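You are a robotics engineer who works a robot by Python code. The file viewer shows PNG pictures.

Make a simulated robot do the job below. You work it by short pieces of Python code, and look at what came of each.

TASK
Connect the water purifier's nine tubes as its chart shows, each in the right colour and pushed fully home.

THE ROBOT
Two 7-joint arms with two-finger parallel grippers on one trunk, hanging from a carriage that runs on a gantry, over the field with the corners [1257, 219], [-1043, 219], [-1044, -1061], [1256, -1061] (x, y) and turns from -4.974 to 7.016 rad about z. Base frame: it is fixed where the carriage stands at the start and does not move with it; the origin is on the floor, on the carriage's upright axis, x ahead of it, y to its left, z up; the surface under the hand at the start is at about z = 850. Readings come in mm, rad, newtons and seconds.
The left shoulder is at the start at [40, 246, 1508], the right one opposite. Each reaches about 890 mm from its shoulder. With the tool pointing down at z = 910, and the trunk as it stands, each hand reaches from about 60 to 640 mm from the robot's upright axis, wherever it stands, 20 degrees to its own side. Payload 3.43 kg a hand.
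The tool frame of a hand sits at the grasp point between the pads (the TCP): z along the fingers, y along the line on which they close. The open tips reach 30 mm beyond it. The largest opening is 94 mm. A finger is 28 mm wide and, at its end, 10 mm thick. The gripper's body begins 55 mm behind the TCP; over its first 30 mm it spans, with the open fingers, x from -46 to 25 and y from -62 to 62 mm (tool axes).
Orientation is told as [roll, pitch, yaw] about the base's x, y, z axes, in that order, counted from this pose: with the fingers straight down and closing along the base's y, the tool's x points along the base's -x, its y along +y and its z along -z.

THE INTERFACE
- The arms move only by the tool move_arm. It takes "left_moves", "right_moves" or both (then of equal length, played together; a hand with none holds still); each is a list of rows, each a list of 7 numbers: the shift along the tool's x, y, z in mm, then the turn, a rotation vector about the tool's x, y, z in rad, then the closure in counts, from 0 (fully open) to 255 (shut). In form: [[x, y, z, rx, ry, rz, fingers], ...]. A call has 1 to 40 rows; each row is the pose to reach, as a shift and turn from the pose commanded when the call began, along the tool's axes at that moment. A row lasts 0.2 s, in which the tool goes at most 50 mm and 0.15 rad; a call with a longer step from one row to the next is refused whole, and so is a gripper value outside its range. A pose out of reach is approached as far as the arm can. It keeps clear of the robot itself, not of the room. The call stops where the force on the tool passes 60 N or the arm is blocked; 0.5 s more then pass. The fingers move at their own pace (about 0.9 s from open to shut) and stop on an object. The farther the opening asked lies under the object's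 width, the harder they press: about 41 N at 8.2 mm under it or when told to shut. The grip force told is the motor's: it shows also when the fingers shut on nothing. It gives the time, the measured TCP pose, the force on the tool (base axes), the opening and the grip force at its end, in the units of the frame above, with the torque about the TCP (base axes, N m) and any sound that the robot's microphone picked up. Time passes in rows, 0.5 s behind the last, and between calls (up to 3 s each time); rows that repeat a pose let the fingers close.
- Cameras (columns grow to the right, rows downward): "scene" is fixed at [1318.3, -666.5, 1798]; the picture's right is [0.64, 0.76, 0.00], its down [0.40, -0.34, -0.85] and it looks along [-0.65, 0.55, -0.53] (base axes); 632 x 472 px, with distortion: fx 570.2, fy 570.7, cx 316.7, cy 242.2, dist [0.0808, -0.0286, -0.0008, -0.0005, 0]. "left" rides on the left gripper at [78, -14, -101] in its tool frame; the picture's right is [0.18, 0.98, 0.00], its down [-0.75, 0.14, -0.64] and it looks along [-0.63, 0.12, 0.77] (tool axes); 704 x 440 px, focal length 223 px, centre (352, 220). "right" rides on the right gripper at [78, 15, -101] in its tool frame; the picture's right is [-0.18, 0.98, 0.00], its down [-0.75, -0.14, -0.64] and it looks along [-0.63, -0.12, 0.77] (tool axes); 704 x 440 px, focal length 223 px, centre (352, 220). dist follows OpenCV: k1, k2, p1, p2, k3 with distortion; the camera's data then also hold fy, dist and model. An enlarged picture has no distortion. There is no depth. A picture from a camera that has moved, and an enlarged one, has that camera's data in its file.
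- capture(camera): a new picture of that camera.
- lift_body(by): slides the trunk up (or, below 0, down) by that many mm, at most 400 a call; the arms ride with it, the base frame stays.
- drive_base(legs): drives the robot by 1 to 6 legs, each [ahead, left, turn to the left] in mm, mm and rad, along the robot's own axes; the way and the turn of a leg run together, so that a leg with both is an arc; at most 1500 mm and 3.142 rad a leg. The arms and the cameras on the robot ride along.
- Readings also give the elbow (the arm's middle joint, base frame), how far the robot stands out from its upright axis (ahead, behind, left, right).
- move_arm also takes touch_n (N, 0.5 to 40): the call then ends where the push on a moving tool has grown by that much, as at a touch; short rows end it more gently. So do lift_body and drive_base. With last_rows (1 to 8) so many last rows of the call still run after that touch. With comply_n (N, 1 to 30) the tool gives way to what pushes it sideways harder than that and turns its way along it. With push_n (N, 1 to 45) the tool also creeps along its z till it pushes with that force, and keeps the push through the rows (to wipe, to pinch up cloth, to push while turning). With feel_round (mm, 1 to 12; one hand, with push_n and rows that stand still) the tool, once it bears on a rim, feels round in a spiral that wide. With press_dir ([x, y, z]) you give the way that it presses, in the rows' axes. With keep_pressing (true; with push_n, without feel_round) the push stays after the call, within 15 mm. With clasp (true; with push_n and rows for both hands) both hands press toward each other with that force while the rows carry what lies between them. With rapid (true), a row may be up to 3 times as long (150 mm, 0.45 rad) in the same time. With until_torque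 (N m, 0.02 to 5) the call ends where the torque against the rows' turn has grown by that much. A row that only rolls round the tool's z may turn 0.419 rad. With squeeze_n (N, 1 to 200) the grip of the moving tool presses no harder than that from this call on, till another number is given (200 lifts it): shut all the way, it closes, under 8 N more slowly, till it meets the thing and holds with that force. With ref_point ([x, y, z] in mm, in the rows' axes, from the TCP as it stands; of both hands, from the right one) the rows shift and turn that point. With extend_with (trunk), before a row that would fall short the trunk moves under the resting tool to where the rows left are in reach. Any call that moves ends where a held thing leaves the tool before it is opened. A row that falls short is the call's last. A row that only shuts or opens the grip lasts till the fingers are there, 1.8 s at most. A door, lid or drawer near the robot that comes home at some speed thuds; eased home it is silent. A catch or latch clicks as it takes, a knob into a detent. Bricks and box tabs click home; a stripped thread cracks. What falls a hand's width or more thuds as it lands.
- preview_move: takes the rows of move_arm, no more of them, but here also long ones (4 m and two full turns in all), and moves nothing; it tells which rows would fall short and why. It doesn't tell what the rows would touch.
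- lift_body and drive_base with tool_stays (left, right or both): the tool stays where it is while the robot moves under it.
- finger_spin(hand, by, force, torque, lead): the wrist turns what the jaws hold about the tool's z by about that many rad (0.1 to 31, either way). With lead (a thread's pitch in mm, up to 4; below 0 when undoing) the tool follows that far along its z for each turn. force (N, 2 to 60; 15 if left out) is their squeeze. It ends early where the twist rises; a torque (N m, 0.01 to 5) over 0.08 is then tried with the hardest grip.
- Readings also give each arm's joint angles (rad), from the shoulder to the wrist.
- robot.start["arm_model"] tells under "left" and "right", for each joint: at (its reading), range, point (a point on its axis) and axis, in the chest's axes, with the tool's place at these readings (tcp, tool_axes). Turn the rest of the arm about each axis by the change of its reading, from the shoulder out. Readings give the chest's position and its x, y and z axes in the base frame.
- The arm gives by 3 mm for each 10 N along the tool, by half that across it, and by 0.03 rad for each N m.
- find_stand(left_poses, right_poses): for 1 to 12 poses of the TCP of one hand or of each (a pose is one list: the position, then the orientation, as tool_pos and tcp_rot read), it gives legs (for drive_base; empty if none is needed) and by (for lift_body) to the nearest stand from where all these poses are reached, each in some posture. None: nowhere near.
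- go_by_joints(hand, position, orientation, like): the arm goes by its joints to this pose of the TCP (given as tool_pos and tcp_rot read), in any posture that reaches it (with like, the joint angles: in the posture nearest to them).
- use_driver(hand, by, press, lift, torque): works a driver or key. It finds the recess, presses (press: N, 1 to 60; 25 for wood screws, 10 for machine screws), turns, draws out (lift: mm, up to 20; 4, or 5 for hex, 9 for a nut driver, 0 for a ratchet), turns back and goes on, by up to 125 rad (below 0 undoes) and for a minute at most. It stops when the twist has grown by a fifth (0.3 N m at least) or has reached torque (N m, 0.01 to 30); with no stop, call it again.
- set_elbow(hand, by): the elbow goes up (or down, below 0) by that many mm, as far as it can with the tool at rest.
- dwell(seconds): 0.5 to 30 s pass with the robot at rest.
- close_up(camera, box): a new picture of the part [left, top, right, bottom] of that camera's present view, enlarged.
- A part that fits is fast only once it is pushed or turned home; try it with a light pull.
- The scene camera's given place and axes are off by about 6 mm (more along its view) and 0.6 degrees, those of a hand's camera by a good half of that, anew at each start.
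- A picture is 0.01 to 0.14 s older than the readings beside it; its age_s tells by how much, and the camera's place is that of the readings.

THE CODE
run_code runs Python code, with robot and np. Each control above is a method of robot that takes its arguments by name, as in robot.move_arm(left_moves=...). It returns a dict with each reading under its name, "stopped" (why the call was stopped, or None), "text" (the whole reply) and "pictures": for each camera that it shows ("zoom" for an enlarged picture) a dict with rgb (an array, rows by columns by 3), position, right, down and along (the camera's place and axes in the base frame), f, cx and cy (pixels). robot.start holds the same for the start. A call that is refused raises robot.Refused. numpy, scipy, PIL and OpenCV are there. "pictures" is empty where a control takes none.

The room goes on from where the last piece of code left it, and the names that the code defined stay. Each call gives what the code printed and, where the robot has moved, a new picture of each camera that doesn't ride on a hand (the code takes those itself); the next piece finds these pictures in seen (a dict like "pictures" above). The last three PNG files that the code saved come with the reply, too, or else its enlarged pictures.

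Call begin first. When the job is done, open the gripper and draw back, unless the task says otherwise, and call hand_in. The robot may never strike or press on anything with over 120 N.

Request:
begin()

```text
The code runs in /workdir/runs/start0.
time_s: 0.0
left_tool_pos: [646.4, 245.2, 1434.8]
left_tcp_rot: [-0.001, -0.001, 0.001]
left_ft_force: [0.6, -0.5, 0.3]
left_wrist_torque: [0.03, 0.0, 0.01]
left_width: 94.0
left_grip_force: 0.1
left_joint angles: [2.107, 0.096, -2.51, 0.724, -1.459, 0.986, 1.986]
left_elbow: [341.3, 261.1, 1657.4]
right_tool_pos: [387.6, -62.2, 1433.9]
right_tcp_rot: [-0.001, 0.001, 0.001]
right_ft_force: [-0.2, 0.0, 0.0]
right_wrist_torque: [0.03, -0.01, -0.02]
right_width: 94.0
right_grip_force: 0.1
right_joint angles: [2.538, 0.309, -2.07, 2.028, -1.005, 0.749, -3.011]
right_elbow: [240.2, -323.7, 1768.7]
trunk travel left (down, up): [-661.0, 120.0]
robot x, y, heading: [0.8, -5.0, 0.002]
stands out: [697.0, 94.0, 339.0, 394.0]
chest position: [-1.0, 0.6, 1507.9]
chest axes: [[1.0, 0.0, 0.0], [0.0, 1.0, 0.0], [0.0, 0.0, 1.0]]
at 0 s; pictures: scene
```

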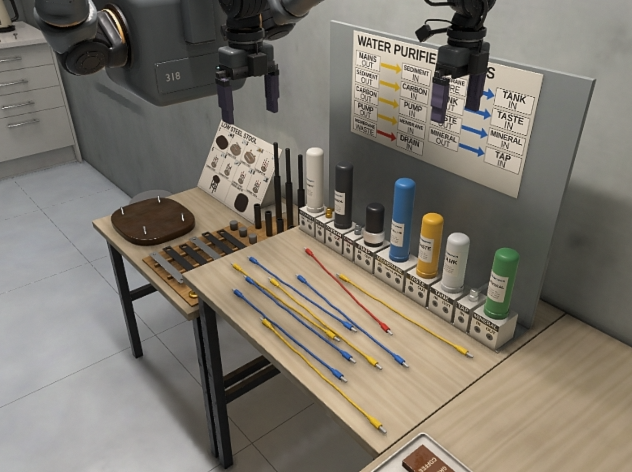

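```python
from PIL import Image
import json
print(robot.start.keys())
print(robot.start['arm_model'])
def save(p,name): Image.fromarray(p['rgb']).save(name)
r=robot.close_up(camera='scene',box=[340,20,560,200]); save(r['pictures']['zoom'],'a.png')
r=robot.close_up(camera='scene',box=[280,140,540,370]); save(r['pictures']['zoom'],'b.png')
r=robot.close_up(camera='scene',box=[210,230,490,450]); save(r['pictures']['zoom'],'c.png')
print({k:v for k,v in r['pictures']['zoom'].items() if k!='rgb'}, r['pictures']['zoom']['rgb'].shape)
print({k:v for k,v in robot.start['pictures']['scene'].items() if k!='rgb'})
```

```text
dict_keys(['stopped', 'text', 'time_s', 'left_tool_pos', 'left_tcp_rot', 'left_ft_force', 'left_wrist_torque', 'left_width', 'left_grip_force', 'left_joint angles', 'left_elbow', 'right_tool_pos', 'right_tcp_rot', 'right_ft_force', 'right_wrist_torque', 'right_width', 'right_grip_force', 'right_joint angles', 'right_elbow', 'trunk travel left (down, up)', 'robot x, y, heading', 'stands out', 'chest position', 'chest axes', 'pictures', 'arm_model'])
{'left': {'at': [2.10591, 0.09652, -2.50961, 0.72344, -1.45997, 0.98681, 1.98653], 'range': [[-1.15192, 2.96706], [-0.40143, 2.56563], [-2.56563, 2.56563], [0.03491, 2.51327], [-1.46608, 1.46608], [-2.00713, 2.00713], [-3.00197, 3.00197]], 'point': [[40.0, 173.2, 0.0], [40.0, 246.2, 0.0], [127.0, 256.0, 51.6], [344.5, 260.4, 151.2], [619.3, 186.5, 160.3], [645.7, 246.1, 117.3], [645.8, 246.1, 62.3]], 'axis': [[0.0, -1.0, 0.0], [-0.5099, 0.0, 0.8602], [-0.8562, -0.0964, -0.5076], [0.2344, 0.8031, -0.5478], [-0.2217, -0.5045, -0.8345], [-0.9148, 0.4039, -0.0011], [-0.0012, 0.0002, 1.0]], 'slides': [False, False, False, False, False, False, False], 'tcp': [645.9, 246.1, -72.7], 'tool_axes': [[-1.0, 0.0001, -0.0012], [0.0001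, 1.0, -0.0002], [0.0012, -0.0002, -1.0]]}, 'right': {'at': [2.53788, 0.30875, -2.07048, 2.02825, -1.00479, 0.74857, -3.00999], 'range': [[-1.15192, 2.96706], [-0.40143, 2.56563], [-2.56563, 2.56563], [0.03491, 2.51327], [-1.46608, 1.46608], [-2.00713, 2.00713], [-3.00197, 3.00197]], 'point': [[40.0, -173.2, 0.0], [40.0, -246.2, 0.0], [95.0, -277.1, 79.7], [240.3, -323.0, 264.1], [334.0, -69.6, 174.0], [386.7, -62.6, 116.7], [386.7, -62.7, 61.7]], 'axis': [[0.0, -1.0, 0.0], [0.8232, 0.0, -0.5677], [0.5409, -0.3039, 0.7843], [-0.64, 0.4564, 0.6182], [0.7263, 0.0967, 0.6805], [-0.1315, 0.9913, -0.0006], [0.0, -0.0006, -1.0]], 'slides': [False, False, False, False, False, False, False], 'tcp': [386.8, -62.8, -73.2], 'tool_axes': [[-1.0, -0.0002, 0.0], [-0.0002, 1.0, -0.0006], [0.0, -0.0006, -1.0]]}}
{'position': array([1318.3, -666.5, 1798. ]), 'right': array([0.6443, 0.7648, 0.    ]), 'down': array([ 0.4028, -0.3394, -0.85  ]), 'along': array([-0.6501,  0.5477, -0.5267]), 'f': 1236.3, 'cx': 244.6, 'cy': 26.3, 'age_s': 0.111} (472, 632, 3)
{'position': array([1318.3, -666.5, 1798. ]), 'right': array([0.6443, 0.7648, 0.    ]), 'down': array([ 0.4028, -0.3394, -0.85  ]), 'along': array([-0.6501,  0.5477, -0.5267]), 'f': 570.2, 'cx': 316.7, 'cy': 242.2, 'fy': 570.7, 'dist': array([ 0.0808, -0.0286, -0.0008, -0.0005,  0.    ]), 'model': 'radial', 'age_s': 0.111}
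at 0 s; pictures: a.png, b.png, c.png
```

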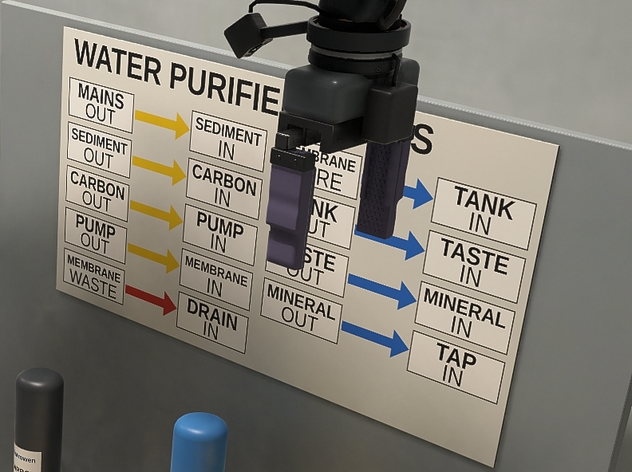

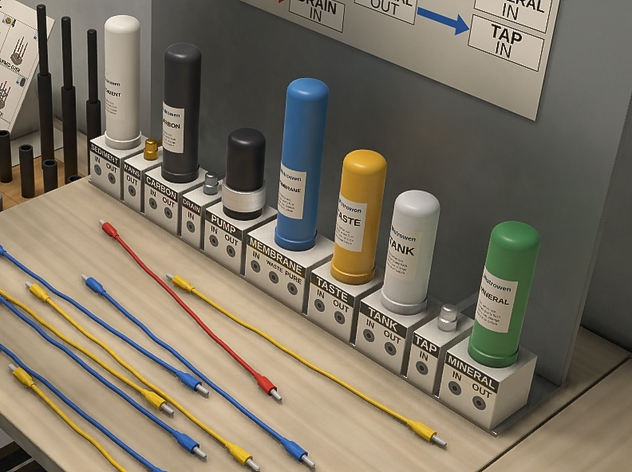

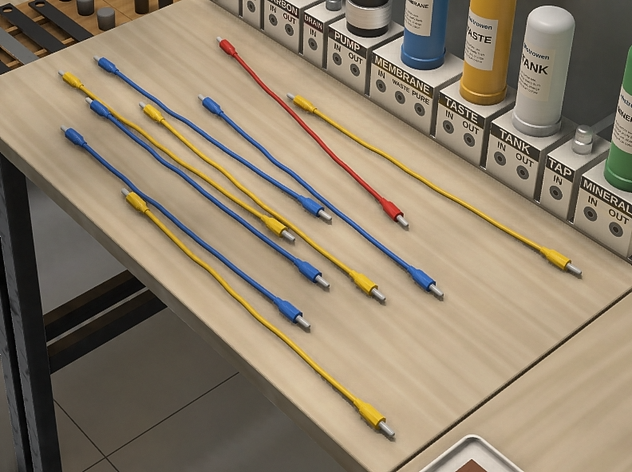

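```python
import cv2
from scipy.spatial.transform import Rotation as Rot
S=robot.start['pictures']['scene']
def ray(p,u,v):
    if 'dist' in p and p['dist'] is not None:
        K=np.array([[p['f'],0,p['cx']],[0,p.get('fy',p['f']),p['cy']],[0,0,1]])
        x,y=cv2.undistortPoints(np.array([[[u,v]]],float),K,np.array(p['dist']))[0,0]
    else:
        x=(u-p['cx'])/p['f']; y=(v-p['cy'])/p.get('fy',p['f'])
    d=np.array(p['along'])+x*np.array(p['right'])+y*np.array(p['down'])
    return np.array(p['position'],float),d/np.linalg.norm(d)
def bp(p,u,v,z=850,ax=2):
    o,d=ray(p,u,v); return o+d*(z-o[ax])/d[ax]
def proj(p,X):
    X=np.array(X,float)-p['position']
    return np.array([p['cx']+p['f']*(X@p['right'])/(X@p['along']),p['cy']+p.get('fy',p['f'])*(X@p['down'])/(X@p['along'])])
for n,uv in dict(tl=(183,273),front=(364,470),backr=(564,312),pur_l=(299,230),pur_r=(497,351),r1=(307,250),r2=(391,333),y1=(337,276),y2=(473,357),y3=(263,319),y4=(385,433),yy=(233,264),stool=(93,221)).items():
    print(n,bp(S,*uv).round())
for c in ('left','right'):
    r=robot.capture(camera=c); save(r['pictures'][c],c+'.png'); print({k:v for k,v in r['pictures'][c].items() if k!='rgb'})
```

```text
tl [ 28. -85. 850.]
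front [ 836. -143.  850.]
backr [827. 590. 850.]
pur_l [ 53. 324. 850.]
pur_r [805. 331. 850.]
r1 [164. 267. 850.]
r2 [598. 184. 850.]
y1 [327. 245. 850.]
y2 [781. 270. 850.]
y3 [347. -30. 850.]
y4 [802. -50. 850.]
yy [ 82.  50. 850.]
stool [-431. -162.  850.]
{'position': array([ 567.4,  231.8, 1537.4]), 'right': array([-0.1843,  0.9828,  0.0011]), 'down': array([0.7534, 0.1406, 0.6425]), 'along': array([ 0.6312,  0.1193, -0.7664]), 'f': 222.7, 'cx': 352.0, 'cy': 220.0, 'age_s': 0.108}
{'position': array([ 309.3,  -47.3, 1534.7]), 'right': array([1.835e-01, 9.830e-01, 5.000e-04]), 'down': array([ 0.7527, -0.1409,  0.6431]), 'along': array([ 0.6323, -0.1176, -0.7657]), 'f': 222.7, 'cx': 352.0, 'cy': 220.0, 'age_s': 0.104}
at 0 s; pictures: left.png, right.png
```

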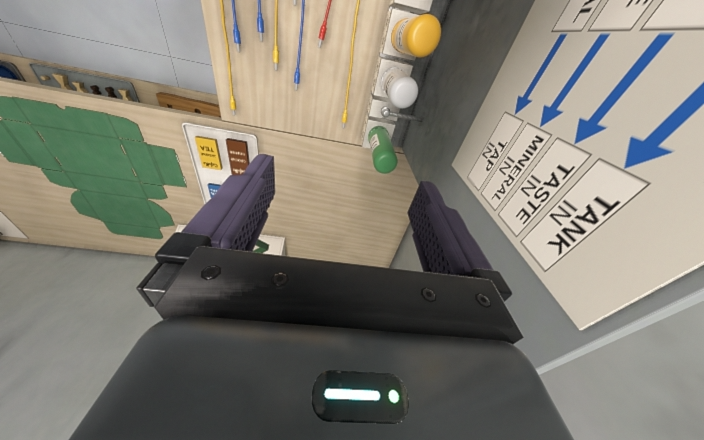

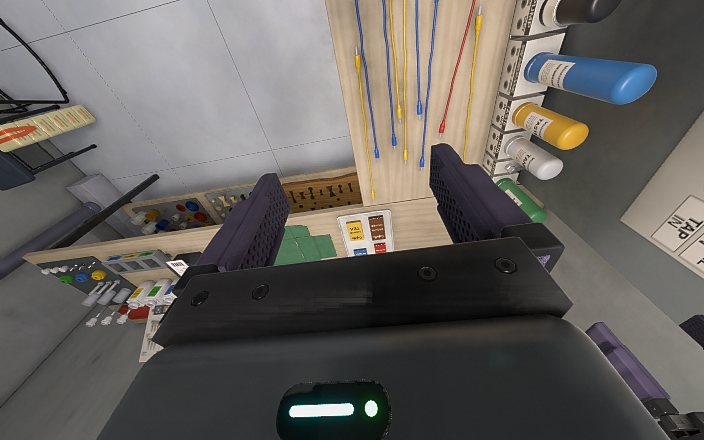

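```python
r=robot.drive_base(legs=[[0,-450,0],[0,0,np.pi/2-0.002],[0,-430,0]])
print(r['text'])
r=robot.close_up(camera='scene',box=[340,20,560,200]); save(r['pictures']['zoom'],'a.png')
for c in ('left','right'):
    r=robot.capture(camera=c); save(r['pictures'][c],c+'.png')
```

```text
time_s: 8.9
left_tool_pos: [172.9, 200.1, 1435.1]
left_tcp_rot: [0.0, -0.003, 1.577]
left_ft_force: [0.0, 0.1, -1.2]
left_wrist_torque: [0.04, 0.0, 0.0]
left_width: 94.0
left_grip_force: 0.1
left_joint angles: [2.107, 0.096, -2.51, 0.723, -1.461, 0.986, 1.986]
left_elbow: [162.9, -102.0, 1660.0]
right_tool_pos: [483.6, -57.1, 1434.4]
right_tcp_rot: [0.001, -0.002, 1.579]
right_ft_force: [-0.6, -0.1, -0.2]
right_wrist_torque: [-0.01, 0.0, 0.02]
right_width: 94.0
right_grip_force: 0.1
right_joint angles: [2.538, 0.309, -2.07, 2.028, -1.005, 0.749, -3.011]
right_elbow: [743.1, -199.6, 1772.2]
trunk travel left (down, up): [-661.0, 120.0]
robot x, y, heading: [425.0, -444.6, 1.575]
stands out: [697.0, 94.0, 339.0, 394.0]
chest position: [422.6, -444.0, 1507.7]
chest axes: [[-0.0063, 1.0, 0.0], [-1.0, -0.0063, 0.0], [0.0, 0.0, 1.0]]
at 9 s; pictures: scene, a.png, left.png, right.png
```

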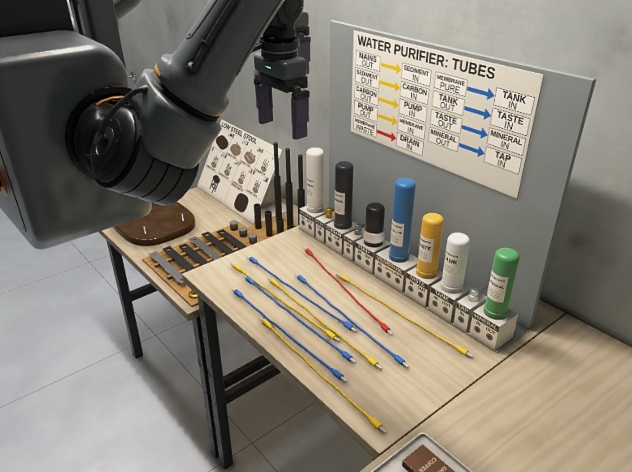

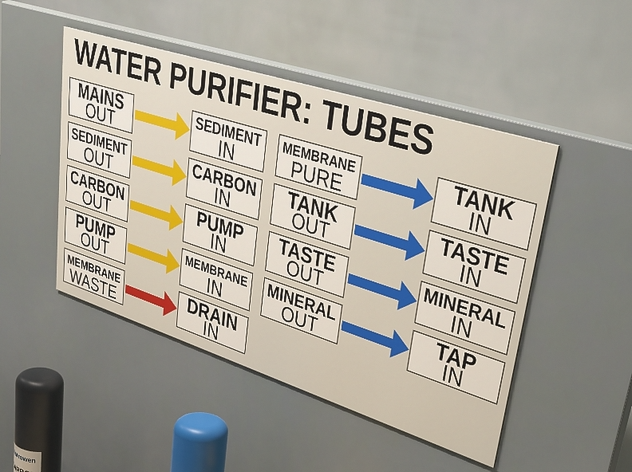

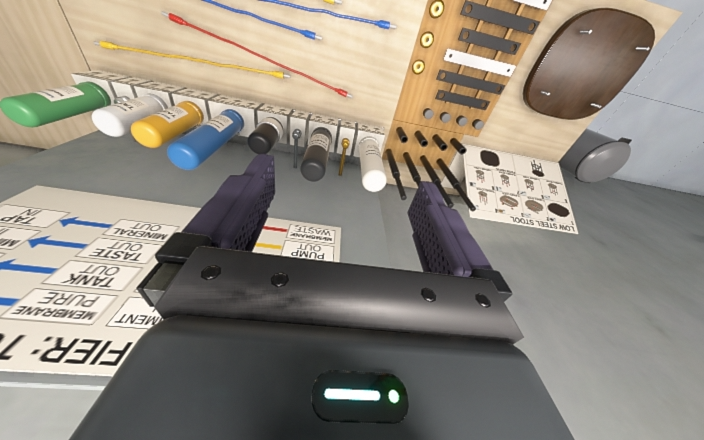

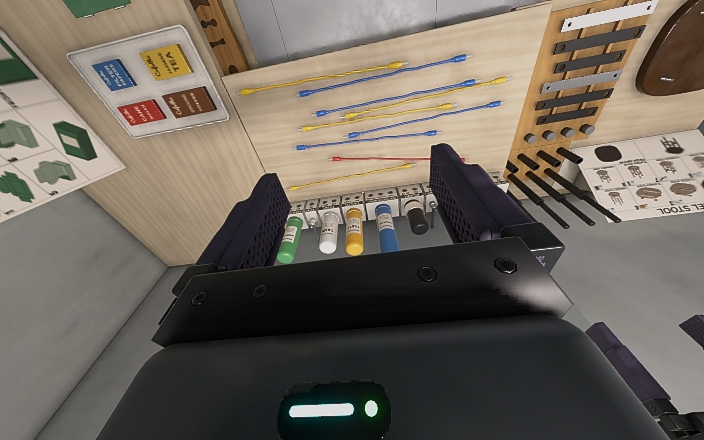

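```python
R0=np.diag([-1.,1,-1])
def rpy2R(a): return Rot.from_euler('xyz',a).as_matrix()@R0
def R2rpy(R): return Rot.from_matrix(R@R0.T).as_euler('xyz')
def ori(yaw,tilt=0,roll=0):
    # yaw: direction (deg) of tool -x; tilt: fingers lean forward (deg)
    return rpy2R([np.radians(roll),-np.radians(tilt),np.radians(yaw)])
ST={}
def upd(r):
    ST.update({k:v for k,v in r.items() if k not in('pictures',)}); return r
def pose(h): return np.array(ST[h+'_tool_pos'],float), rpy2R(ST[h+'_tcp_rot'])
G={'left':0,'right':0}
def brief(r=None):
    r=r or ST
    for h in('left','right'):
        print(h,np.round(r[h+'_tool_pos'],1),np.degrees(r[h+'_tcp_rot']).round(1),'F',r[h+'_ft_force'],'w',r[h+'_width'],'g',r[h+'_grip_force'],'q',np.round(r[h+'_joint angles'],2))
    if r.get('stopped'): print('STOPPED',r['stopped'])
def rows_for(h,wps,ns,g=None):
    p0,Ra=pose(h); rows=[]; pp,Rp=p0,Ra
    for (p,R),n in zip(wps,ns):
        rv=Rot.from_matrix(Rp.T@R).as_rotvec()
        for i in range(1,n+1):
            s=i/n
            pi=pp+(np.array(p)-pp)*s; Ri=Rp@Rot.from_rotvec(rv*s).as_matrix()
            rows.append([*map(float,Ra.T@(pi-p0)),*map(float,Rot.from_matrix(Ra.T@Ri).as_rotvec()),int(G[h] if g is None else g)])
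        pp,Rp=np.array(p,float),R
    return rows
def plan(left=None,right=None,step=30,rstep=0.1):
    W={h:(w if isinstance(w,list) else [w]) for h,w in(('left',left),('right',right)) if w is not None}
    m=len(next(iter(W.values()))); ns=[1]*m
    for h,w in W.items():
        pp,Rp=pose(h)
        for i,(p,R) in enumerate(w):
            ns[i]=max(ns[i],int(np.ceil(np.linalg.norm(np.array(p)-pp)/step)),int(np.ceil(np.linalg.norm(Rot.from_matrix(Rp.T@R).as_rotvec())/rstep)))
            pp,Rp=np.array(p,float),R
    return {h+'_moves':rows_for(h,w,ns) for h,w in W.items()}
def move(left=None,right=None,step=30,rstep=0.1,**kw):
    a=plan(left,right,step,rstep)
    r=upd(robot.move_arm(**a,**kw))
    if r['stopped']: print('STOPPED:',r['stopped'])
    return r
def prev(left=None,right=None,step=40,rstep=0.14):
    r=robot.preview_move(**plan(left,right,step,rstep)); return r['text']
def extra(r):
    print('\n'.join(l for l in r['text'].split('\n') if not l.startswith(('left_','right_','time_s','trunk travel','robot x','stands out','chest'))))
r=upd(robot.drive_base(legs=[[110,0,0]]))
r=upd(robot.lift_body(by=-150)); print(r['text'])
print(prev(left=([250,120,1050],ori(90,0)),right=([600,120,1050],ori(90,0))))
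```

```text
time_s: 12.7
left_tool_pos: [169.6, 311.9, 1285.5]
left_tcp_rot: [0.0, -0.003, 1.579]
left_ft_force: [0.4, 0.3, 0.5]
left_wrist_torque: [0.02, 0.02, 0.04]
left_width: 94.0
left_grip_force: 0.2
left_joint angles: [2.105, 0.101, -2.499, 0.728, -1.461, 0.976, 1.99]
left_elbow: [156.4, 9.8, 1511.6]
right_tool_pos: [481.7, 55.6, 1284.2]
right_tcp_rot: [0.001, -0.002, 1.581]
right_ft_force: [0.5, 0.1, -0.5]
right_wrist_torque: [0.0, 0.04, -0.03]
right_width: 94.0
right_grip_force: 0.0
right_joint angles: [2.532, 0.311, -2.066, 2.03, -1.009, 0.744, -3.009]
right_elbow: [741.6, -87.2, 1624.3]
trunk travel left (down, up): [-511.0, 270.0]
robot x, y, heading: [420.9, -334.2, 1.579]
stands out: [697.0, 94.0, 341.0, 395.0]
chest position: [423.2, -333.1, 1359.6]
chest axes: [[-0.0088, 1.0, 0.0], [-1.0, -0.0088, 0.0], [0.0, 0.0, 1.0]]
right hand would fall short: row 5, 6, 7, 8 (row 5: joint 3, 7 at its end (1 is at the shoulder); short by 23.0 mm and 0.0 rad; another posture of the arm reaches the last pose; with extend_with the robot looks for a place from which the rows are in reach)
at 13 s; pictures: scene
```

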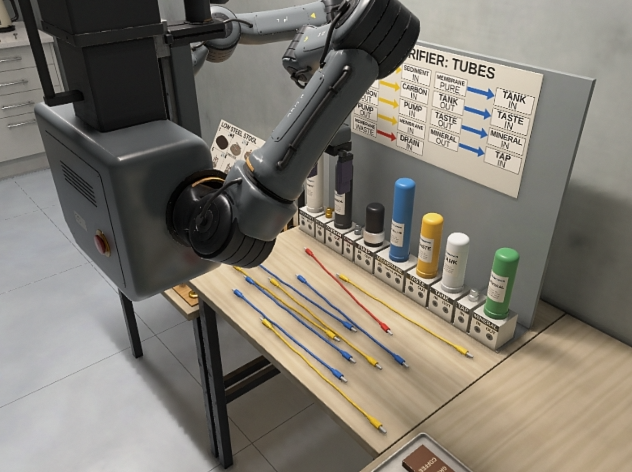

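```python
from scipy.optimize import least_squares
AM=robot.start['arm_model']
def fk(h,q,pts=False):
    m=AM[h]; R=np.eye(3); t=np.zeros(3); P=[]
    for i in range(7):
        a=np.array(m['axis'][i]); a=a/np.linalg.norm(a); p=np.array(m['point'][i])
        P.append(R@p+t)
        Ri=Rot.from_rotvec(a*(q[i]-m['at'][i])).as_matrix()
        t=R@(p-Ri@p)+t; R=R@Ri
    pos=R@np.array(m['tcp'])+t; Rt=R@np.array(m['tool_axes']).T
    return (pos,Rt,np.array(P)) if pts else (pos,Rt)
def chest(): return np.array(ST['chest position']),np.array(ST['chest axes']).T
def ik(h,p,R,q0,ch=None,w=0.5):
    c,C=ch or chest(); pl=C.T@(np.array(p)-c); Rl=C.T@R
    rg=np.array(AM[h]['range']); mid=rg.mean(1); half=(rg[:,1]-rg[:,0])/2
    def f(q):
        a,B=fk(h,q); return np.r_[a-pl,300*Rot.from_matrix(Rl.T@B).as_rotvec(),w*((q-mid)/half)**3]
    s=least_squares(f,np.clip(q0,rg[:,0]+1e-3,rg[:,1]-1e-3),bounds=(rg[:,0],rg[:,1]),max_nfev=60)
    return s.x,np.linalg.norm(s.fun[:6]),np.min(np.minimum(s.x-rg[:,0],rg[:,1]-s.x))
rng=np.random.default_rng(0)
ch=(np.array([423,-333,1300.]),chest()[1])
for h,p,R in [('right',[600,280,910],ori(90,25)),('right',[620,150,885],ori(0,25)),('left',[250,280,910],ori(90,25)),('left',[220,150,885],ori(180,25))]:
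    rg=np.array(AM[h]['range']); sols=[]
    for k in range(14):
        q,e,mg=ik(h,p,R,rng.uniform(rg[:,0],rg[:,1]),ch,w=2)
        if e<2 and not any(np.abs(q-s).max()<0.3 for s in sols):
            sols.append(q); print(h,p,q.round(2),round(e,1),round(mg,2),'elbow',(ch[0]+ch[1]@fk(h,q,True)[2][3]).round())
```

```text
right [600, 280, 910] [ 1.17  0.58 -1.4   1.43 -1.11 -0.61  2.22] 0.0 0.36 elbow [ 827.  -11. 1189.]
right [600, 280, 910] [ 0.38 -0.05 -0.24  1.52  0.64 -1.46 -0.39] 0.0 0.35 elbow [ 642. -138.  997.]
right [620, 150, 885] [ 1.68  0.16 -2.34  1.51 -1.25  0.05 -1.81] 0.0 0.22 elbow [ 697.   48. 1314.]
left [250, 280, 910] [ 0.48  0.12 -0.18  1.45 -0.9  -1.41  1.07] 0.0 0.52 elbow [ 142. -114. 1014.]
left [250, 280, 910] [ 1.17  0.55 -1.39  1.41 -1.11 -0.62  2.21] 0.0 0.36 elbow [  24.  -13. 1187.]
left [220, 150, 885] [ 1.67  0.15 -2.34  1.5  -1.25  0.05 -1.83] 0.0 0.22 elbow [ 144.   43. 1313.]
at 13 s; pictures: none, as the robot has not moved
```

```python
def ik_fix(h,p,R,q0,j,val,ch,wide=True):
    c,C=ch; pl=C.T@(np.array(p)-c); Rl=C.T@R
    def f(q):
        a,B=fk(h,q); return np.r_[a-pl,300*Rot.from_matrix(Rl.T@B).as_rotvec(),300*(q[j]-val)]
    s=least_squares(f,q0,max_nfev=40,method='lm'); return s.x,np.linalg.norm(s.fun)
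h='right'; rg=np.array(AM[h]['range'])
print(rg.T)
for p,yaw,tl in [([600,280,910],90,25),([620,150,885],45,25),([620,150,885],0,25),([620,150,885],0,15)]:
    print(p,yaw,tl); q=np.array([ 1.17,0.58,-1.4,1.43,-1.11,-0.61,2.22])
    q,e=ik_fix(h,p,ori(yaw,tl),q,2,-1.4,ch); qs=q.copy()
    for seq in ([-1.4,-1.8,-2.2,-2.5],[-1.0,-0.7,-0.4,-0.1,0.2]):
        q=qs.copy()
        for v in seq:
            q,e=ik_fix(h,p,ori(yaw,tl),q,2,v,ch)
            print('  ',q.round(2),round(e,1),(ch[0]+ch[1]@fk(h,q,True)[2][3]).round())
```

```text
[[-1.15192 -0.40143 -2.56563  0.03491 -1.46608 -2.00713 -3.00197]
 [ 2.96706  2.56563  2.56563  2.51327  1.46608  2.00713  3.00197]]
[600, 280, 910] 90 25
   [ 1.17  0.58 -1.4   1.43 -1.11 -0.61  2.22] 0.0 [ 827.  -11. 1189.]
   [ 1.42  0.56 -1.8   1.47 -0.96 -0.43  2.41] 0.0 [ 821.    9. 1248.]
   [ 1.66  0.46 -2.2   1.5  -0.77 -0.26  2.62] 0.0 [ 793.   26. 1309.]
   [ 1.81  0.31 -2.5   1.53 -0.58 -0.15  2.81] 0.0 [ 752.   35. 1354.]
   [ 0.93  0.53 -1.    1.4  -1.22 -0.82  2.03] 0.0 [ 814.  -34. 1131.]
   [ 0.77  0.43 -0.7   1.39 -1.27 -1.01  1.85] 0.0 [ 791.  -53. 1089.]
   [ 0.62  0.3  -0.4   1.39 -1.25 -1.21  1.6 ] 0.0 [ 754.  -77. 1050.]
   [ 0.41  0.07 -0.11  1.52 -0.7  -1.46  0.81] 3.7 [ 688. -127. 1002.]
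   [ 0.52 -0.06  0.17  1.43 -1.43 -1.62  1.28] 38.1 [ 652.  -95. 1022.]
[620, 150, 885] 45 25
   [ 1.06  0.52 -1.4   1.66 -1.72 -0.85  3.59] 0.0 [ 807.  -16. 1154.]
   [ 1.34  0.5  -1.8   1.72 -1.48 -0.64  3.66] 0.0 [ 803.   12. 1222.]
   [ 1.62  0.38 -2.2   1.77 -1.22 -0.43  3.78] 0.0 [ 768.   35. 1296.]
   [ 1.8   0.19 -2.5   1.8  -0.97 -0.27  3.92] 0.0 [ 713.   42. 1352.]
   [ 0.8   0.42 -1.    1.59 -2.02 -1.1   3.6 ] 0.0 [ 780.  -48. 1090.]
   [ 0.65  0.2  -0.7   1.44 -2.6  -1.34  3.95] 0.0 [ 716.  -68. 1047.]
   [ 0.58  0.15 -0.45  1.4  -2.64 -1.46  3.78] 36.1 [ 705.  -83. 1033.]
   [ 0.2   0.02 -0.1   1.76 -1.26 -1.89  2.09] 0.0 [ 671. -194.  974.]
   [ 0.25 -0.25  0.2   1.66 -1.75 -2.11  2.27] 0.0 [ 589. -179.  989.]
[620, 150, 885] 0 25
   [ 1.12  0.33 -1.4   1.3  -1.9  -0.64  4.29] 0.0 [ 746.   10. 1161.]
   [ 1.36  0.32 -1.8   1.39 -1.65 -0.34  4.32] 0.0 [ 745.   32. 1223.]
   [ 1.6   0.22 -2.2   1.48 -1.37 -0.05  4.42] 0.0 [ 716.   46. 1290.]
   [ 1.76  0.07 -2.5   1.54 -1.1   0.15  4.55] 0.0 [ 672.   47. 1339.]
   [ 0.92  0.22 -1.    1.17 -2.22 -0.97  4.38] 0.0 [ 716.  -13. 1109.]
   [ 0.82  0.04 -0.7   0.98 -2.72 -1.26  4.75] 0.0 [ 661.  -27. 1086.]
   [ 0.61 -0.19 -0.4   1.1  -3.89 -1.1   5.87] 0.0 [ 590.  -78. 1046.]
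   [ 0.52 -0.38 -0.1   1.25 -4.25 -0.78  6.04] 0.0 [ 538. -110. 1043.]
   [ 0.52 -0.58  0.2   1.35 -4.5  -0.5   6.06] 0.0 [ 487. -124. 1066.]
[620, 150, 885] 0 15
   [ 1.14  0.46 -1.4   1.44 -1.73 -0.52  4.19] 0.0 [7.880e+02 1.000e+00 1.172e+03]
   [ 1.39  0.45 -1.8   1.51 -1.49 -0.27  4.25] 0.0 [ 786.   22. 1236.]
   [ 1.64  0.35 -2.2   1.58 -1.21 -0.03  4.37] 0.0 [ 758.   38. 1303.]
   [ 1.8   0.2  -2.5   1.63 -0.94  0.14  4.52] 0.0 [ 714.   42. 1353.]
   [ 0.92  0.37 -1.    1.35 -2.   -0.81  4.19] 0.0 [ 764.  -21. 1115.]
   [ 0.79  0.23 -0.7   1.24 -2.3  -1.06  4.31] 0.0 [ 723.  -35. 1082.]
   [ 0.72 -0.06 -0.4   1.04 -3.27 -1.32  5.18] 0.0 [ 634.  -48. 1064.]
   [ 0.56 -0.3  -0.1   1.27 -4.07 -0.99  5.84] 0.0 [ 564.  -95. 1042.]
   [ 0.54 -0.51  0.2   1.38 -4.38 -0.71  5.92] 0.0 [ 506. -112. 1061.]
at 13 s; pictures: none, as the robot has not moved
```

```python
def gj(h,p,R,like):
    r=upd(robot.go_by_joints(hand=h,position=[float(v) for v in p],orientation=[float(v) for v in R2rpy(R)],like=[float(v) for v in like]))
    if r['stopped']: print('STOPPED',r['stopped'])
    return r
move(left=([170,150,1270],ori(90,0)))
for h,p in (('left',[170,130,1130]),('right',[660,130,1130])):
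    q,e,mg=ik(h,p,ori(90,15),np.array([1.42,0.56,-1.8,1.47,-0.96,-0.43,2.41]),w=2); print(h,q.round(2),e,mg)
    gj(h,p,ori(90,15),q)
brief()
for c in ('left','right'):
    r=robot.capture(camera=c); save(r['pictures'][c],c+'.png')
```

```text
left [ 2.03  0.89 -2.04  2.13 -1.23 -0.05  2.76] 0.0241864940667688 0.23195051902282904
right [ 2.03  0.86 -2.04  2.14 -1.23 -0.06  2.81] 0.02583665247613246 0.18776884219706913
left [ 170.1  130.9 1129.1] [  0.  -14.7  89.8] F [0.0, 0.3, 0.1] w 94.0 g 0.0 q [ 2.1   0.86 -2.13  2.13 -1.18 -0.03  2.77]
right [ 660.4  130.3 1129.4] [ -0.1 -15.2  90.1] F [1.0, 1.0, -0.2] w 94.0 g 0.1 q [ 2.05  0.86 -2.06  2.15 -1.23 -0.06  2.82]
at 23 s; pictures: scene, left.png, right.png
```

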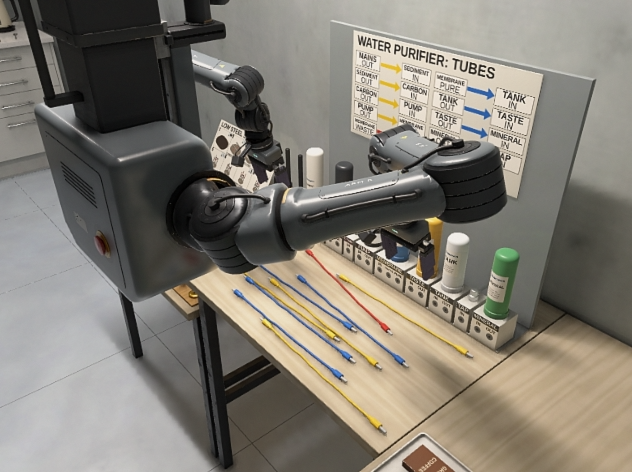

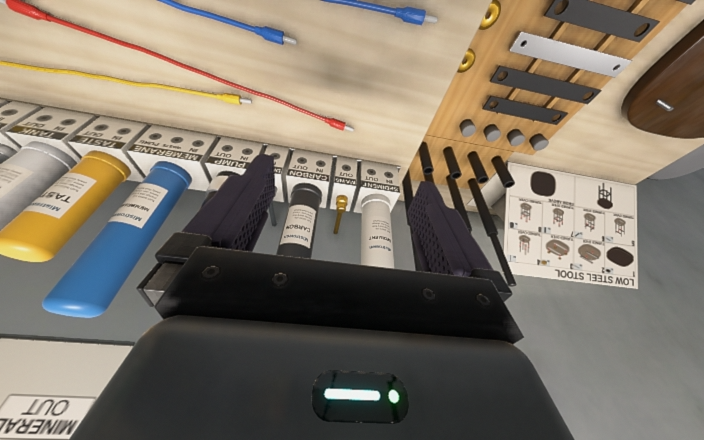

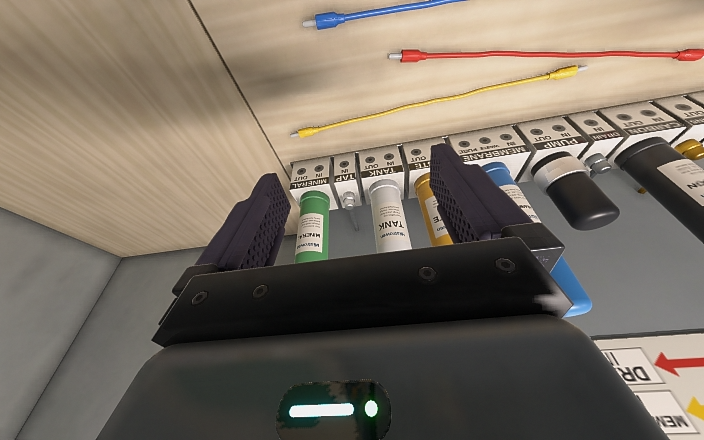

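```python
move(left=([200,190,985],ori(90,20)),right=([660,190,985],ori(90,20)))
brief()
def cap(c):
    r=upd(robot.capture(camera=c)); p=r['pictures'][c]; p['cam']=c
    if c!='scene': p['tp'],p['tR']=pose(c)
    return p
def zoomb(c,box):
    r=upd(robot.close_up(camera=c,box=[int(round(b)) for b in box])); p=r['pictures']['zoom']; p['cam']=c
    if c!='scene': p['tp'],p['tR']=pose(c)
    return p
def savef(p,name): Image.fromarray(p['rgb'][::-1,::-1]).save(name)
pl=cap('left'); pr=cap('right')
save(pl,'left.png'); save(pr,'right.png')
z=zoomb('left',[260,80,436,190]); save(z,'a.png'); print({k:v for k,v in z.items() if k!='rgb'},z['rgb'].shape)
```

```text
left [201.7 191.4 986.3] [ -0.3 -20.2  90.2] F [0.5, -0.4, 0.3] w 94.0 g 0.2 q [ 1.67  0.7  -2.09  1.83 -0.94 -0.35  2.63]
right [662.8 190.9 984.7] [ -0.1 -19.9  90. ] F [0.6, 0.0, 0.8] w 94.0 g 0.1 q [ 1.68  0.77 -2.12  1.84 -0.92 -0.34  2.59]
{'position': array([ 214.9,   83.5, 1054.8]), 'right': array([-0.982 , -0.176 , -0.0678]), 'down': array([-0.1466,  0.4859,  0.8617]), 'along': array([-0.1187,  0.8561, -0.5029]), 'f': 890.7, 'cx': 368.0, 'cy': 560.0, 'age_s': 0.111, 'cam': 'left', 'tp': array([201.7, 191.4, 986.3]), 'tR': array([[ 0.00394446, -0.99998188,  0.00454667],
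       [-0.9383315 , -0.00212933,  0.34573032],
       [-0.34571438, -0.00563   , -0.9383229 ]])} (440, 704, 3)
at 24 s; pictures: scene, left.png, right.png, a.png
```

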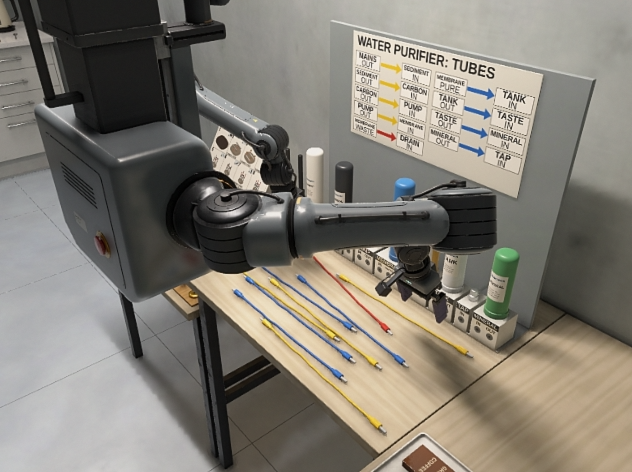

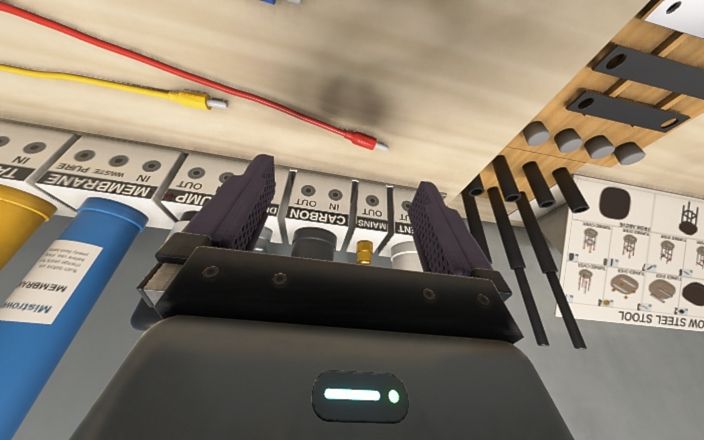

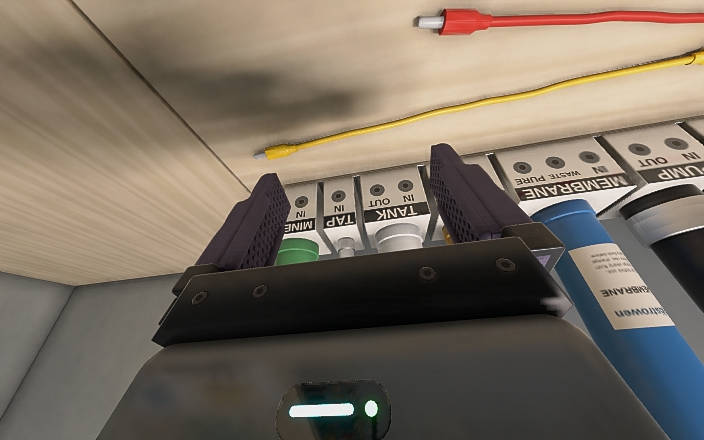

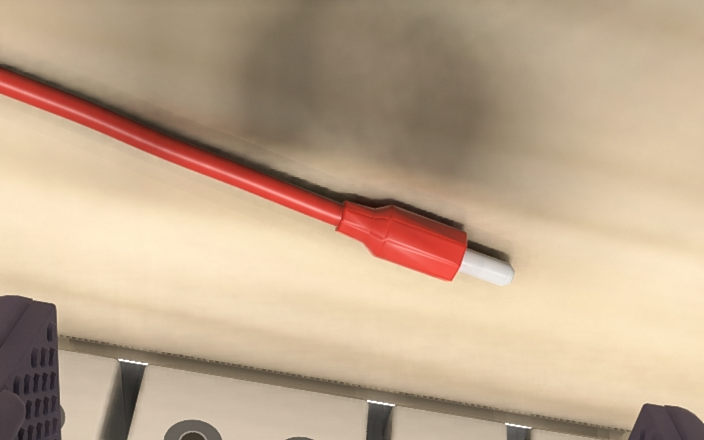

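```python
import time
def tri(obs):
    A=np.zeros((3,3)); b=np.zeros(3)
    for p,uv in obs:
        o,d=ray(p,*uv); M=np.eye(3)-np.outer(d,d); A+=M; b+=M@o
    X=np.linalg.solve(A,b); return X,[np.round(proj(p,X)-uv,1) for p,uv in obs]
print('mem in',tri([(pl,(152,166)),(pr,(589,157))]))
print('waste',tri([(pl,(118,160)),(pr,(556,162))]))
print('pure',tri([(pl,(86,155)),(pr,(522,167))]))
print('pump out',tri([(pl,(196,173)),(pr,(639,149))]))
print('red tip L',bp(pl,387,148,857),'yel',bp(pl,227,104,857),'yel R', bp(pr,255,155,857))
t=time.time()
z=zoomb('left',[290,160,407,233]); save(z,'a.png');print(time.time()-t)
z=zoomb('right',[400,0,517,73]); save(z,'b.png')
z=zoomb('right',[490,120,607,193]); save(z,'c.png')
```

```text
mem in (array([413.31664165, 304.37317984, 890.76701529]), [array([ 0.1, -2.7]), array([0.1, 2.7])])
waste (array([446.83319554, 303.40495637, 890.98703204]), [array([ 0.1, -2.6]), array([0.2, 2.5])])
pure (array([480.22114715, 305.21772445, 889.48472671]), [array([ 0. , -2.9]), array([0.2, 2.7])])
pump out (array([366.63444058, 303.41234796, 891.35918129]), [array([ 0.2, -2.6]), array([0.1, 2.8])])
red tip L [158.55829453 251.13567107 857.        ] yel [325.05889803 235.42784226 857.        ] yel R [773.93788348 243.84860141 857.        ]
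0.9738566875457764
at 24 s; pictures: a.png, b.png, c.png
```

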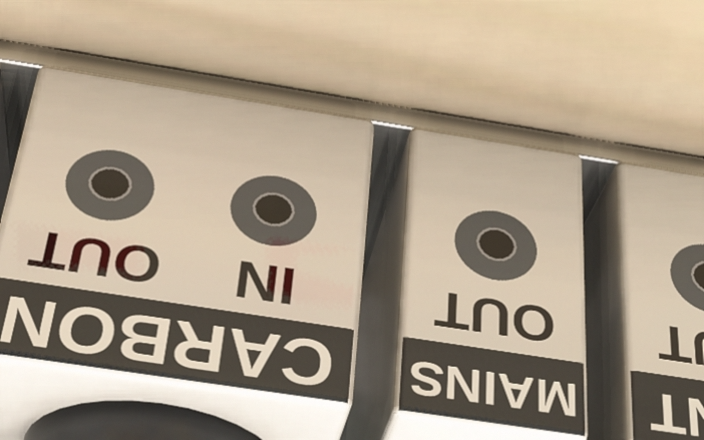

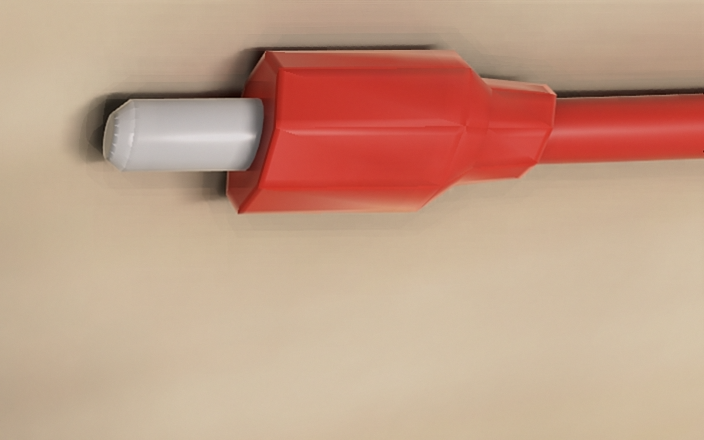

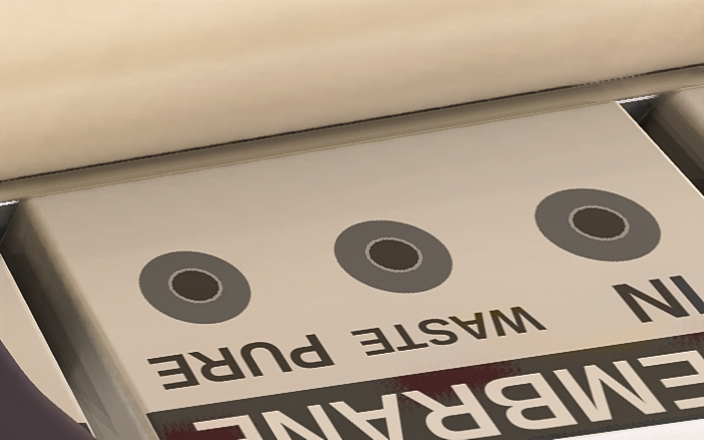

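```python
import pickle
NAMES=['SED IN','SED OUT','MAINS OUT','CARB IN','CARB OUT','DRAIN IN','PUMP IN','PUMP OUT','MEM IN','WASTE','PURE','TASTE IN','TASTE OUT','TANK IN','TANK OUT','TAP IN','MIN IN','MIN OUT']
PX=np.array([81,115,161,207,241,287,333,367,413,447,481,527,561,607,641,687,733,767.])
PORT=np.c_[PX,np.full(18,305.),np.full(18,890.)]
VIEWS=[]
def grabview(hs=('left','right')):
    for c in hs:
        p=cap(c); z=zoomb(c,[235,70,470,217]); VIEWS.append((p,z))
grabview()
# (dx outward, y, z, yaw inward, tilt, roll)
cal=[(0,230,940,0,20,0),(0,200,930,0,35,0),(30,215,950,25,25,0),(60,200,960,45,15,0),(60,160,1000,30,5,0),(0,150,1000,0,10,0),(0,200,960,-12,25,0),(0,210,960,10,20,15),(0,210,960,10,20,-15),(-20,140,940,15,40,0),(20,235,935,10,15,0)]
def calpose(c):
    dx,y,z,yw,tl,rl=c
    return dict(left=([200-dx,y,z],ori(90-yw,tl,-rl)),right=([650+dx,y,z],ori(90+yw,tl,rl)))
for c in cal[:6]:
    t=prev(**calpose(c))
    if 'short' in t and 'would fall' in t: print(c,t); continue
    move(**calpose(c)); robot.dwell(seconds=0.5); grabview()
brief()
save(VIEWS[2][0],'a.png'); save(VIEWS[7][0],'b.png')
```

```text
left [ 198.9  147.7 1000.9] [ 0.1 -9.9 90. ] F [-0.2, -0.9, 0.1] w 94.0 g 0.1 q [ 1.72  0.72 -2.04  1.89 -1.12 -0.17  2.7 ]
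right [649.1 151.1 998.8] [-0.1 -9.6 90.1] F [0.1, -1.0, -0.8] w 94.0 g 0.0 q [ 1.74  0.75 -2.06  1.9  -1.1  -0.16  2.69]
at 37 s; pictures: scene, a.png, b.png
```

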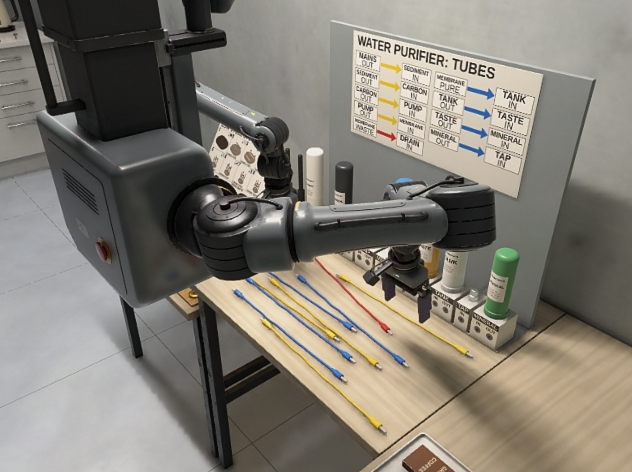

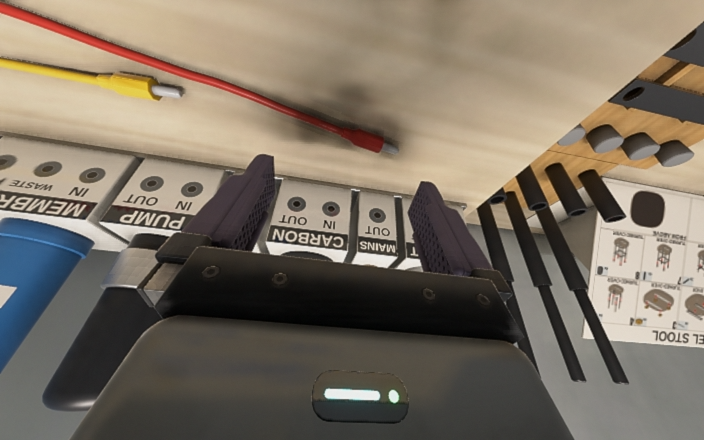

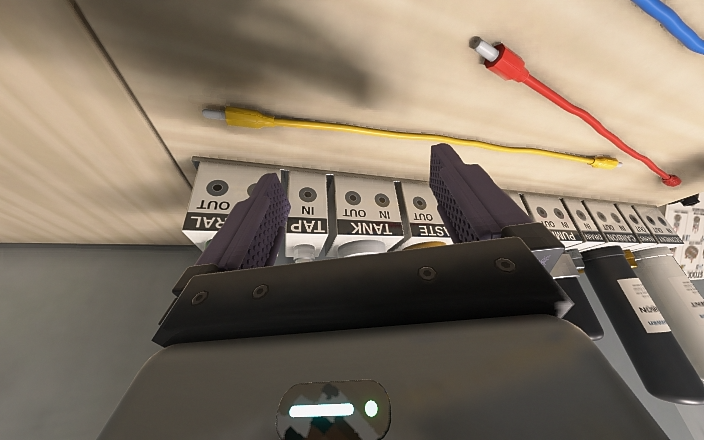

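```python
for c in cal[6:]:
    t=prev(**calpose(c))
    if 'would fall' in t: print(c,t); continue
    move(**calpose(c)); robot.dwell(seconds=0.5); grabview()
brief()
def projN(p,X):
    X=np.asarray(X,float)-p['position']; w=X@p['along']
    return np.stack([p['cx']+p['f']*(X@p['right'])/w,p['cy']+p.get('fy',p['f'])*(X@p['down'])/w],-1)
def rect(p,c,e1,e2,w,h,res):
    a=(np.arange(int(w/res))-(int(w/res)-1)/2)*res; b=(np.arange(int(h/res))-(int(h/res)-1)/2)*res
    X=np.array(c)+a[None,:,None]*np.array(e1)+b[:,None,None]*np.array(e2)
    uv=projN(p,X)-0.5
    im=cv2.remap(p['rgb'],uv[...,0].astype('f4'),uv[...,1].astype('f4'),cv2.INTER_CUBIC,borderValue=(255,0,255))
    return im,X
def find_port(p,P,dbg=False,win=40):
    if (P-p['position'])@p['along']<30: return None
    uv=projN(p,P)
    if not(10<uv[0]<694 and 10<uv[1]<430): return None
    res=0.2
    im,X=rect(p,P,[1,0,0],[0,0,-1],win,win,res)
    g=cv2.GaussianBlur(im.astype('f4').mean(2),(0,0),1.0)
    best=None
    hi=np.percentile(g,75)
    for th in (0.74*hi,):
        m=(g<th).astype('u1')
        m=cv2.morphologyEx(m,cv2.MORPH_OPEN,np.ones((5,5),'u1'))
        cs,_=cv2.findContours(m,cv2.RETR_EXTERNAL,cv2.CHAIN_APPROX_NONE)
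        for c in cs:
            c=c[:,0].astype(float)
            if len(c)<100: continue
            A=np.c_[2*c,np.ones(len(c))]; s=np.linalg.lstsq(A,(c**2).sum(1),rcond=None)[0]
            r=np.sqrt(s[2]+s[0]**2+s[1]**2); e=np.std(np.linalg.norm(c-s[:2],axis=1))*res
            if 7.3<r*res<10.5 and e<0.3:
                n=im.shape[0]; Q=np.array(P)+np.array([1,0,0])*(s[0]-(n-1)/2)*res+np.array([0,0,-1])*(s[1]-(n-1)/2)*res
                best=(projN(p,Q),Q,r*res,e)
    return (best,im) if dbg else best
OBS=[]
for k,(p,z) in enumerate(VIEWS):
    line=[]
    for i in range(18):
        for im in (z,p):
            b=find_port(im,PORT[i])
            if b is not None:
                OBS.append((k,i,np.array([(b[0][0]-im['cx'])/im['f'],(b[0][1]-im['cy'])/im['f']]),im is z)); line.append(f"{i}{'z' if im is z else ''}:{b[1][0]-PORT[i,0]:.1f},{b[1][2]:.1f},r{b[2]:.1f}"); break
    print(k,p['cam'],' '.join(line))
```

```text
left [178.6 237.1 935.6] [ -0.1 -15.   79.9] F [-0.2, 0.0, -0.4] w 94.0 g 0.0 q [ 1.56  0.67 -2.    1.54 -0.92 -0.16  2.24]
right [669.7 234.8 933.4] [  0.  -15.1 100. ] F [0.1, 0.5, -0.8] w 94.0 g 0.0 q [ 1.58  0.71 -2.04  1.57 -0.9  -0.16  2.26]
0 left 2z:-0.5,892.7,r8.6 3z:-0.1,893.0,r8.6 4z:-1.1,893.2,r8.6 7:-1.2,893.9,r8.5 8:-0.6,894.1,r8.5 9:-1.7,894.3,r8.5 10:-2.8,894.6,r8.4 11:-2.3,894.8,r8.5
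1 right 6:-4.7,887.2,r8.9 7:-4.5,887.1,r8.9 8:-2.2,886.9,r8.9 9:-2.1,886.9,r8.9 10:-1.9,886.8,r8.9 13z:3.0,886.3,r9.0 14z:3.3,886.2,r9.0 15z:5.8,886.0,r9.0 16z:8.2,885.9,r9.0
2 left 2:-0.7,890.7,r8.6 3z:0.1,890.9,r8.6 4z:-0.7,891.1,r8.6 6:1.1,891.4,r8.6 7:0.4,891.5,r8.6 8:1.5,891.8,r8.6 9:0.8,891.9,r8.6
3 right 8:-3.2,884.1,r9.0 9:-2.7,884.0,r9.0 10:-2.2,884.0,r9.0 13z:3.6,883.9,r9.1 14z:4.2,883.8,r9.1 15:6.9,883.7,r9.1
4 left 2z:-1.0,890.9,r8.6 3z:-0.4,891.1,r8.6 4z:-1.2,891.3,r8.6 6:0.3,891.6,r8.5 7:-0.6,891.8,r8.5 8:0.3,892.0,r8.6 9:-0.6,892.1,r8.6 10:-1.5,892.2,r8.5
5 right 7:-3.8,885.1,r9.0 8:-1.4,885.0,r9.0 9:-1.1,884.8,r9.0 10:-0.8,884.6,r9.0 13z:4.7,884.0,r9.0 14z:5.2,883.9,r9.0 15z:8.0,883.6,r9.0
6 left 0:-4.5,890.0,r8.7 2z:-3.8,890.5,r8.7 3z:-2.7,890.8,r8.7 4z:-3.2,891.0,r8.7 5z:-1.9,891.3,r8.7 9:-0.5,892.2,r8.5 10:-1.0,892.4,r8.5 11:0.3,892.8,r8.4 12:-0.2,892.9,r8.4 13:1.0,893.2,r8.4 14:0.8,893.2,r8.2
7 right 1:-9.0,884.8,r8.9 2:-7.1,885.1,r8.9 4:-5.3,884.5,r8.7 5:-3.3,884.6,r9.0 6:-1.4,884.6,r8.9 7:-1.1,884.5,r8.9 12z:3.9,884.1,r9.0 13z:6.3,883.9,r9.0 14z:6.7,883.9,r9.0 15z:9.2,883.8,r9.0
8 left 0:-4.2,889.8,r8.7 2:-3.5,890.5,r8.6 3:-2.4,891.0,r8.6 4:-3.0,891.2,r8.5 5:-1.8,891.6,r8.6
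9 right 12:6.6,885.0,r8.9 13:9.0,884.9,r9.0 14:9.4,884.9,r9.0 15:11.7,884.9,r9.0
10 left 2:-3.8,890.6,r8.6 3:-2.6,890.9,r8.6 4:-3.2,891.2,r8.6
11 right 3:-8.2,885.6,r8.8 4:-7.8,885.5,r8.6 13:5.5,884.9,r9.0 14:6.0,884.9,r9.0 15:8.7,884.8,r9.1
12 left 1:-1.8,891.4,r8.5 2:-0.9,891.7,r8.5 3:-0.0,892.0,r8.6 4:-0.8,892.2,r8.5 8:1.1,893.1,r8.5 9:0.2,893.4,r8.5 10:-0.6,893.6,r8.4 11:0.2,893.7,r8.5 12:-0.6,893.9,r8.5
13 right 5:-3.4,887.2,r8.9 6:-1.5,887.0,r8.9 7:-1.4,886.9,r8.9 8:0.7,886.9,r8.9 12:3.3,886.4,r8.9 13:5.6,886.2,r9.0 14:5.9,886.1,r9.0 15:8.4,885.9,r9.0 16:10.7,885.9,r9.0
14 left 1:-0.3,891.7,r8.4 2z:0.2,891.8,r8.6 3z:0.7,891.9,r8.6 4z:-0.2,891.9,r8.6 6:1.1,892.1,r8.6 7:0.2,892.1,r8.5 8:1.1,892.2,r8.6
15 right 8:-3.2,885.3,r9.0 9:-2.9,885.1,r9.0 10:-2.6,885.0,r9.0 11:-0.2,884.9,r9.0 13z:2.7,884.5,r9.0 14z:3.1,884.4,r9.0 15z:5.8,884.2,r9.0 16z:8.3,884.0,r9.1
16 left 0:-2.6,892.0,r8.6 3z:-1.5,892.7,r8.6 4z:-2.2,892.9,r8.6 5z:-1.2,893.2,r8.6 8:-0.2,893.8,r8.4 9:-1.1,894.0,r8.5 10:-1.9,894.2,r8.3 11:-1.1,894.4,r8.3 12:-1.7,894.6,r8.2 13:-1.0,895.0,r8.4 14:-1.6,895.0,r8.1 15:-0.8,895.2,r8.1
17 right 0:-11.2,887.2,r9.0 1:-11.2,887.3,r9.0 3:-7.0,887.0,r8.7 4:-6.8,887.0,r8.8 5:-4.6,886.8,r8.9 6:-2.6,886.7,r8.9 7:-2.3,886.8,r8.9 8:-0.1,886.6,r9.0 11z:2.5,886.3,r9.0 12z:2.8,886.2,r9.0 13z:5.1,886.1,r9.0 14z:5.4,886.0,r9.0 17:10.6,885.7,r9.0
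18 left 1z:-0.3,891.0,r8.5 2z:0.2,891.2,r8.6 3z:0.7,891.3,r8.6 4z:-0.3,891.4,r8.6 7:0.1,891.7,r8.5 8:0.9,891.9,r8.6 9:-0.1,892.0,r8.5 10:-0.9,892.1,r8.5
19 right 7:-2.4,886.0,r8.8 8:-0.4,885.9,r9.0 9:-0.3,885.8,r9.0 10:-0.1,885.7,r8.9 13z:5.0,885.3,r9.0 14z:5.4,885.2,r9.0 15z:8.0,885.0,r9.1
20 left 0:-1.4,889.5,r8.7 3z:0.9,890.1,r8.8 4z:0.6,890.2,r8.7 5z:2.2,890.4,r8.8 6z:3.6,890.7,r8.8 10:4.5,891.3,r8.7 11:6.2,891.5,r8.7 12:6.1,891.7,r8.6 13:7.8,891.9,r8.6 14:7.8,892.0,r8.7 15:9.7,892.3,r8.6 16:11.6,892.5,r8.5 17:11.6,892.7,r8.5
21 right 2:-11.1,884.7,r9.1 3:-8.9,884.8,r9.0 4:-8.6,884.7,r8.9 5:-6.2,884.3,r9.0 6:-3.9,884.2,r9.1 7:-3.5,884.2,r8.9 11z:1.9,883.7,r9.0 12z:2.3,883.6,r9.0 13z:4.7,883.5,r9.0 14z:5.1,883.4,r9.0 17:10.5,882.9,r9.0
22 left 2:-1.7,892.8,r8.6 3:-1.2,893.0,r8.6 4:-2.1,893.2,r8.5 7:-1.6,893.6,r8.5 8:-0.8,893.8,r8.5 9:-1.7,893.9,r8.5 10:-2.6,894.1,r8.4
23 right 7:-6.6,884.8,r9.0 8:-3.6,884.7,r9.0 9:-3.1,884.6,r9.1 10:-2.4,884.5,r9.1 13:4.1,884.2,r9.1 14:4.9,884.0,r9.1 15:7.9,883.9,r9.2
at 47 s; pictures: scene, 104_zoom.png, 109_zoom.png, 111_zoom.png
```

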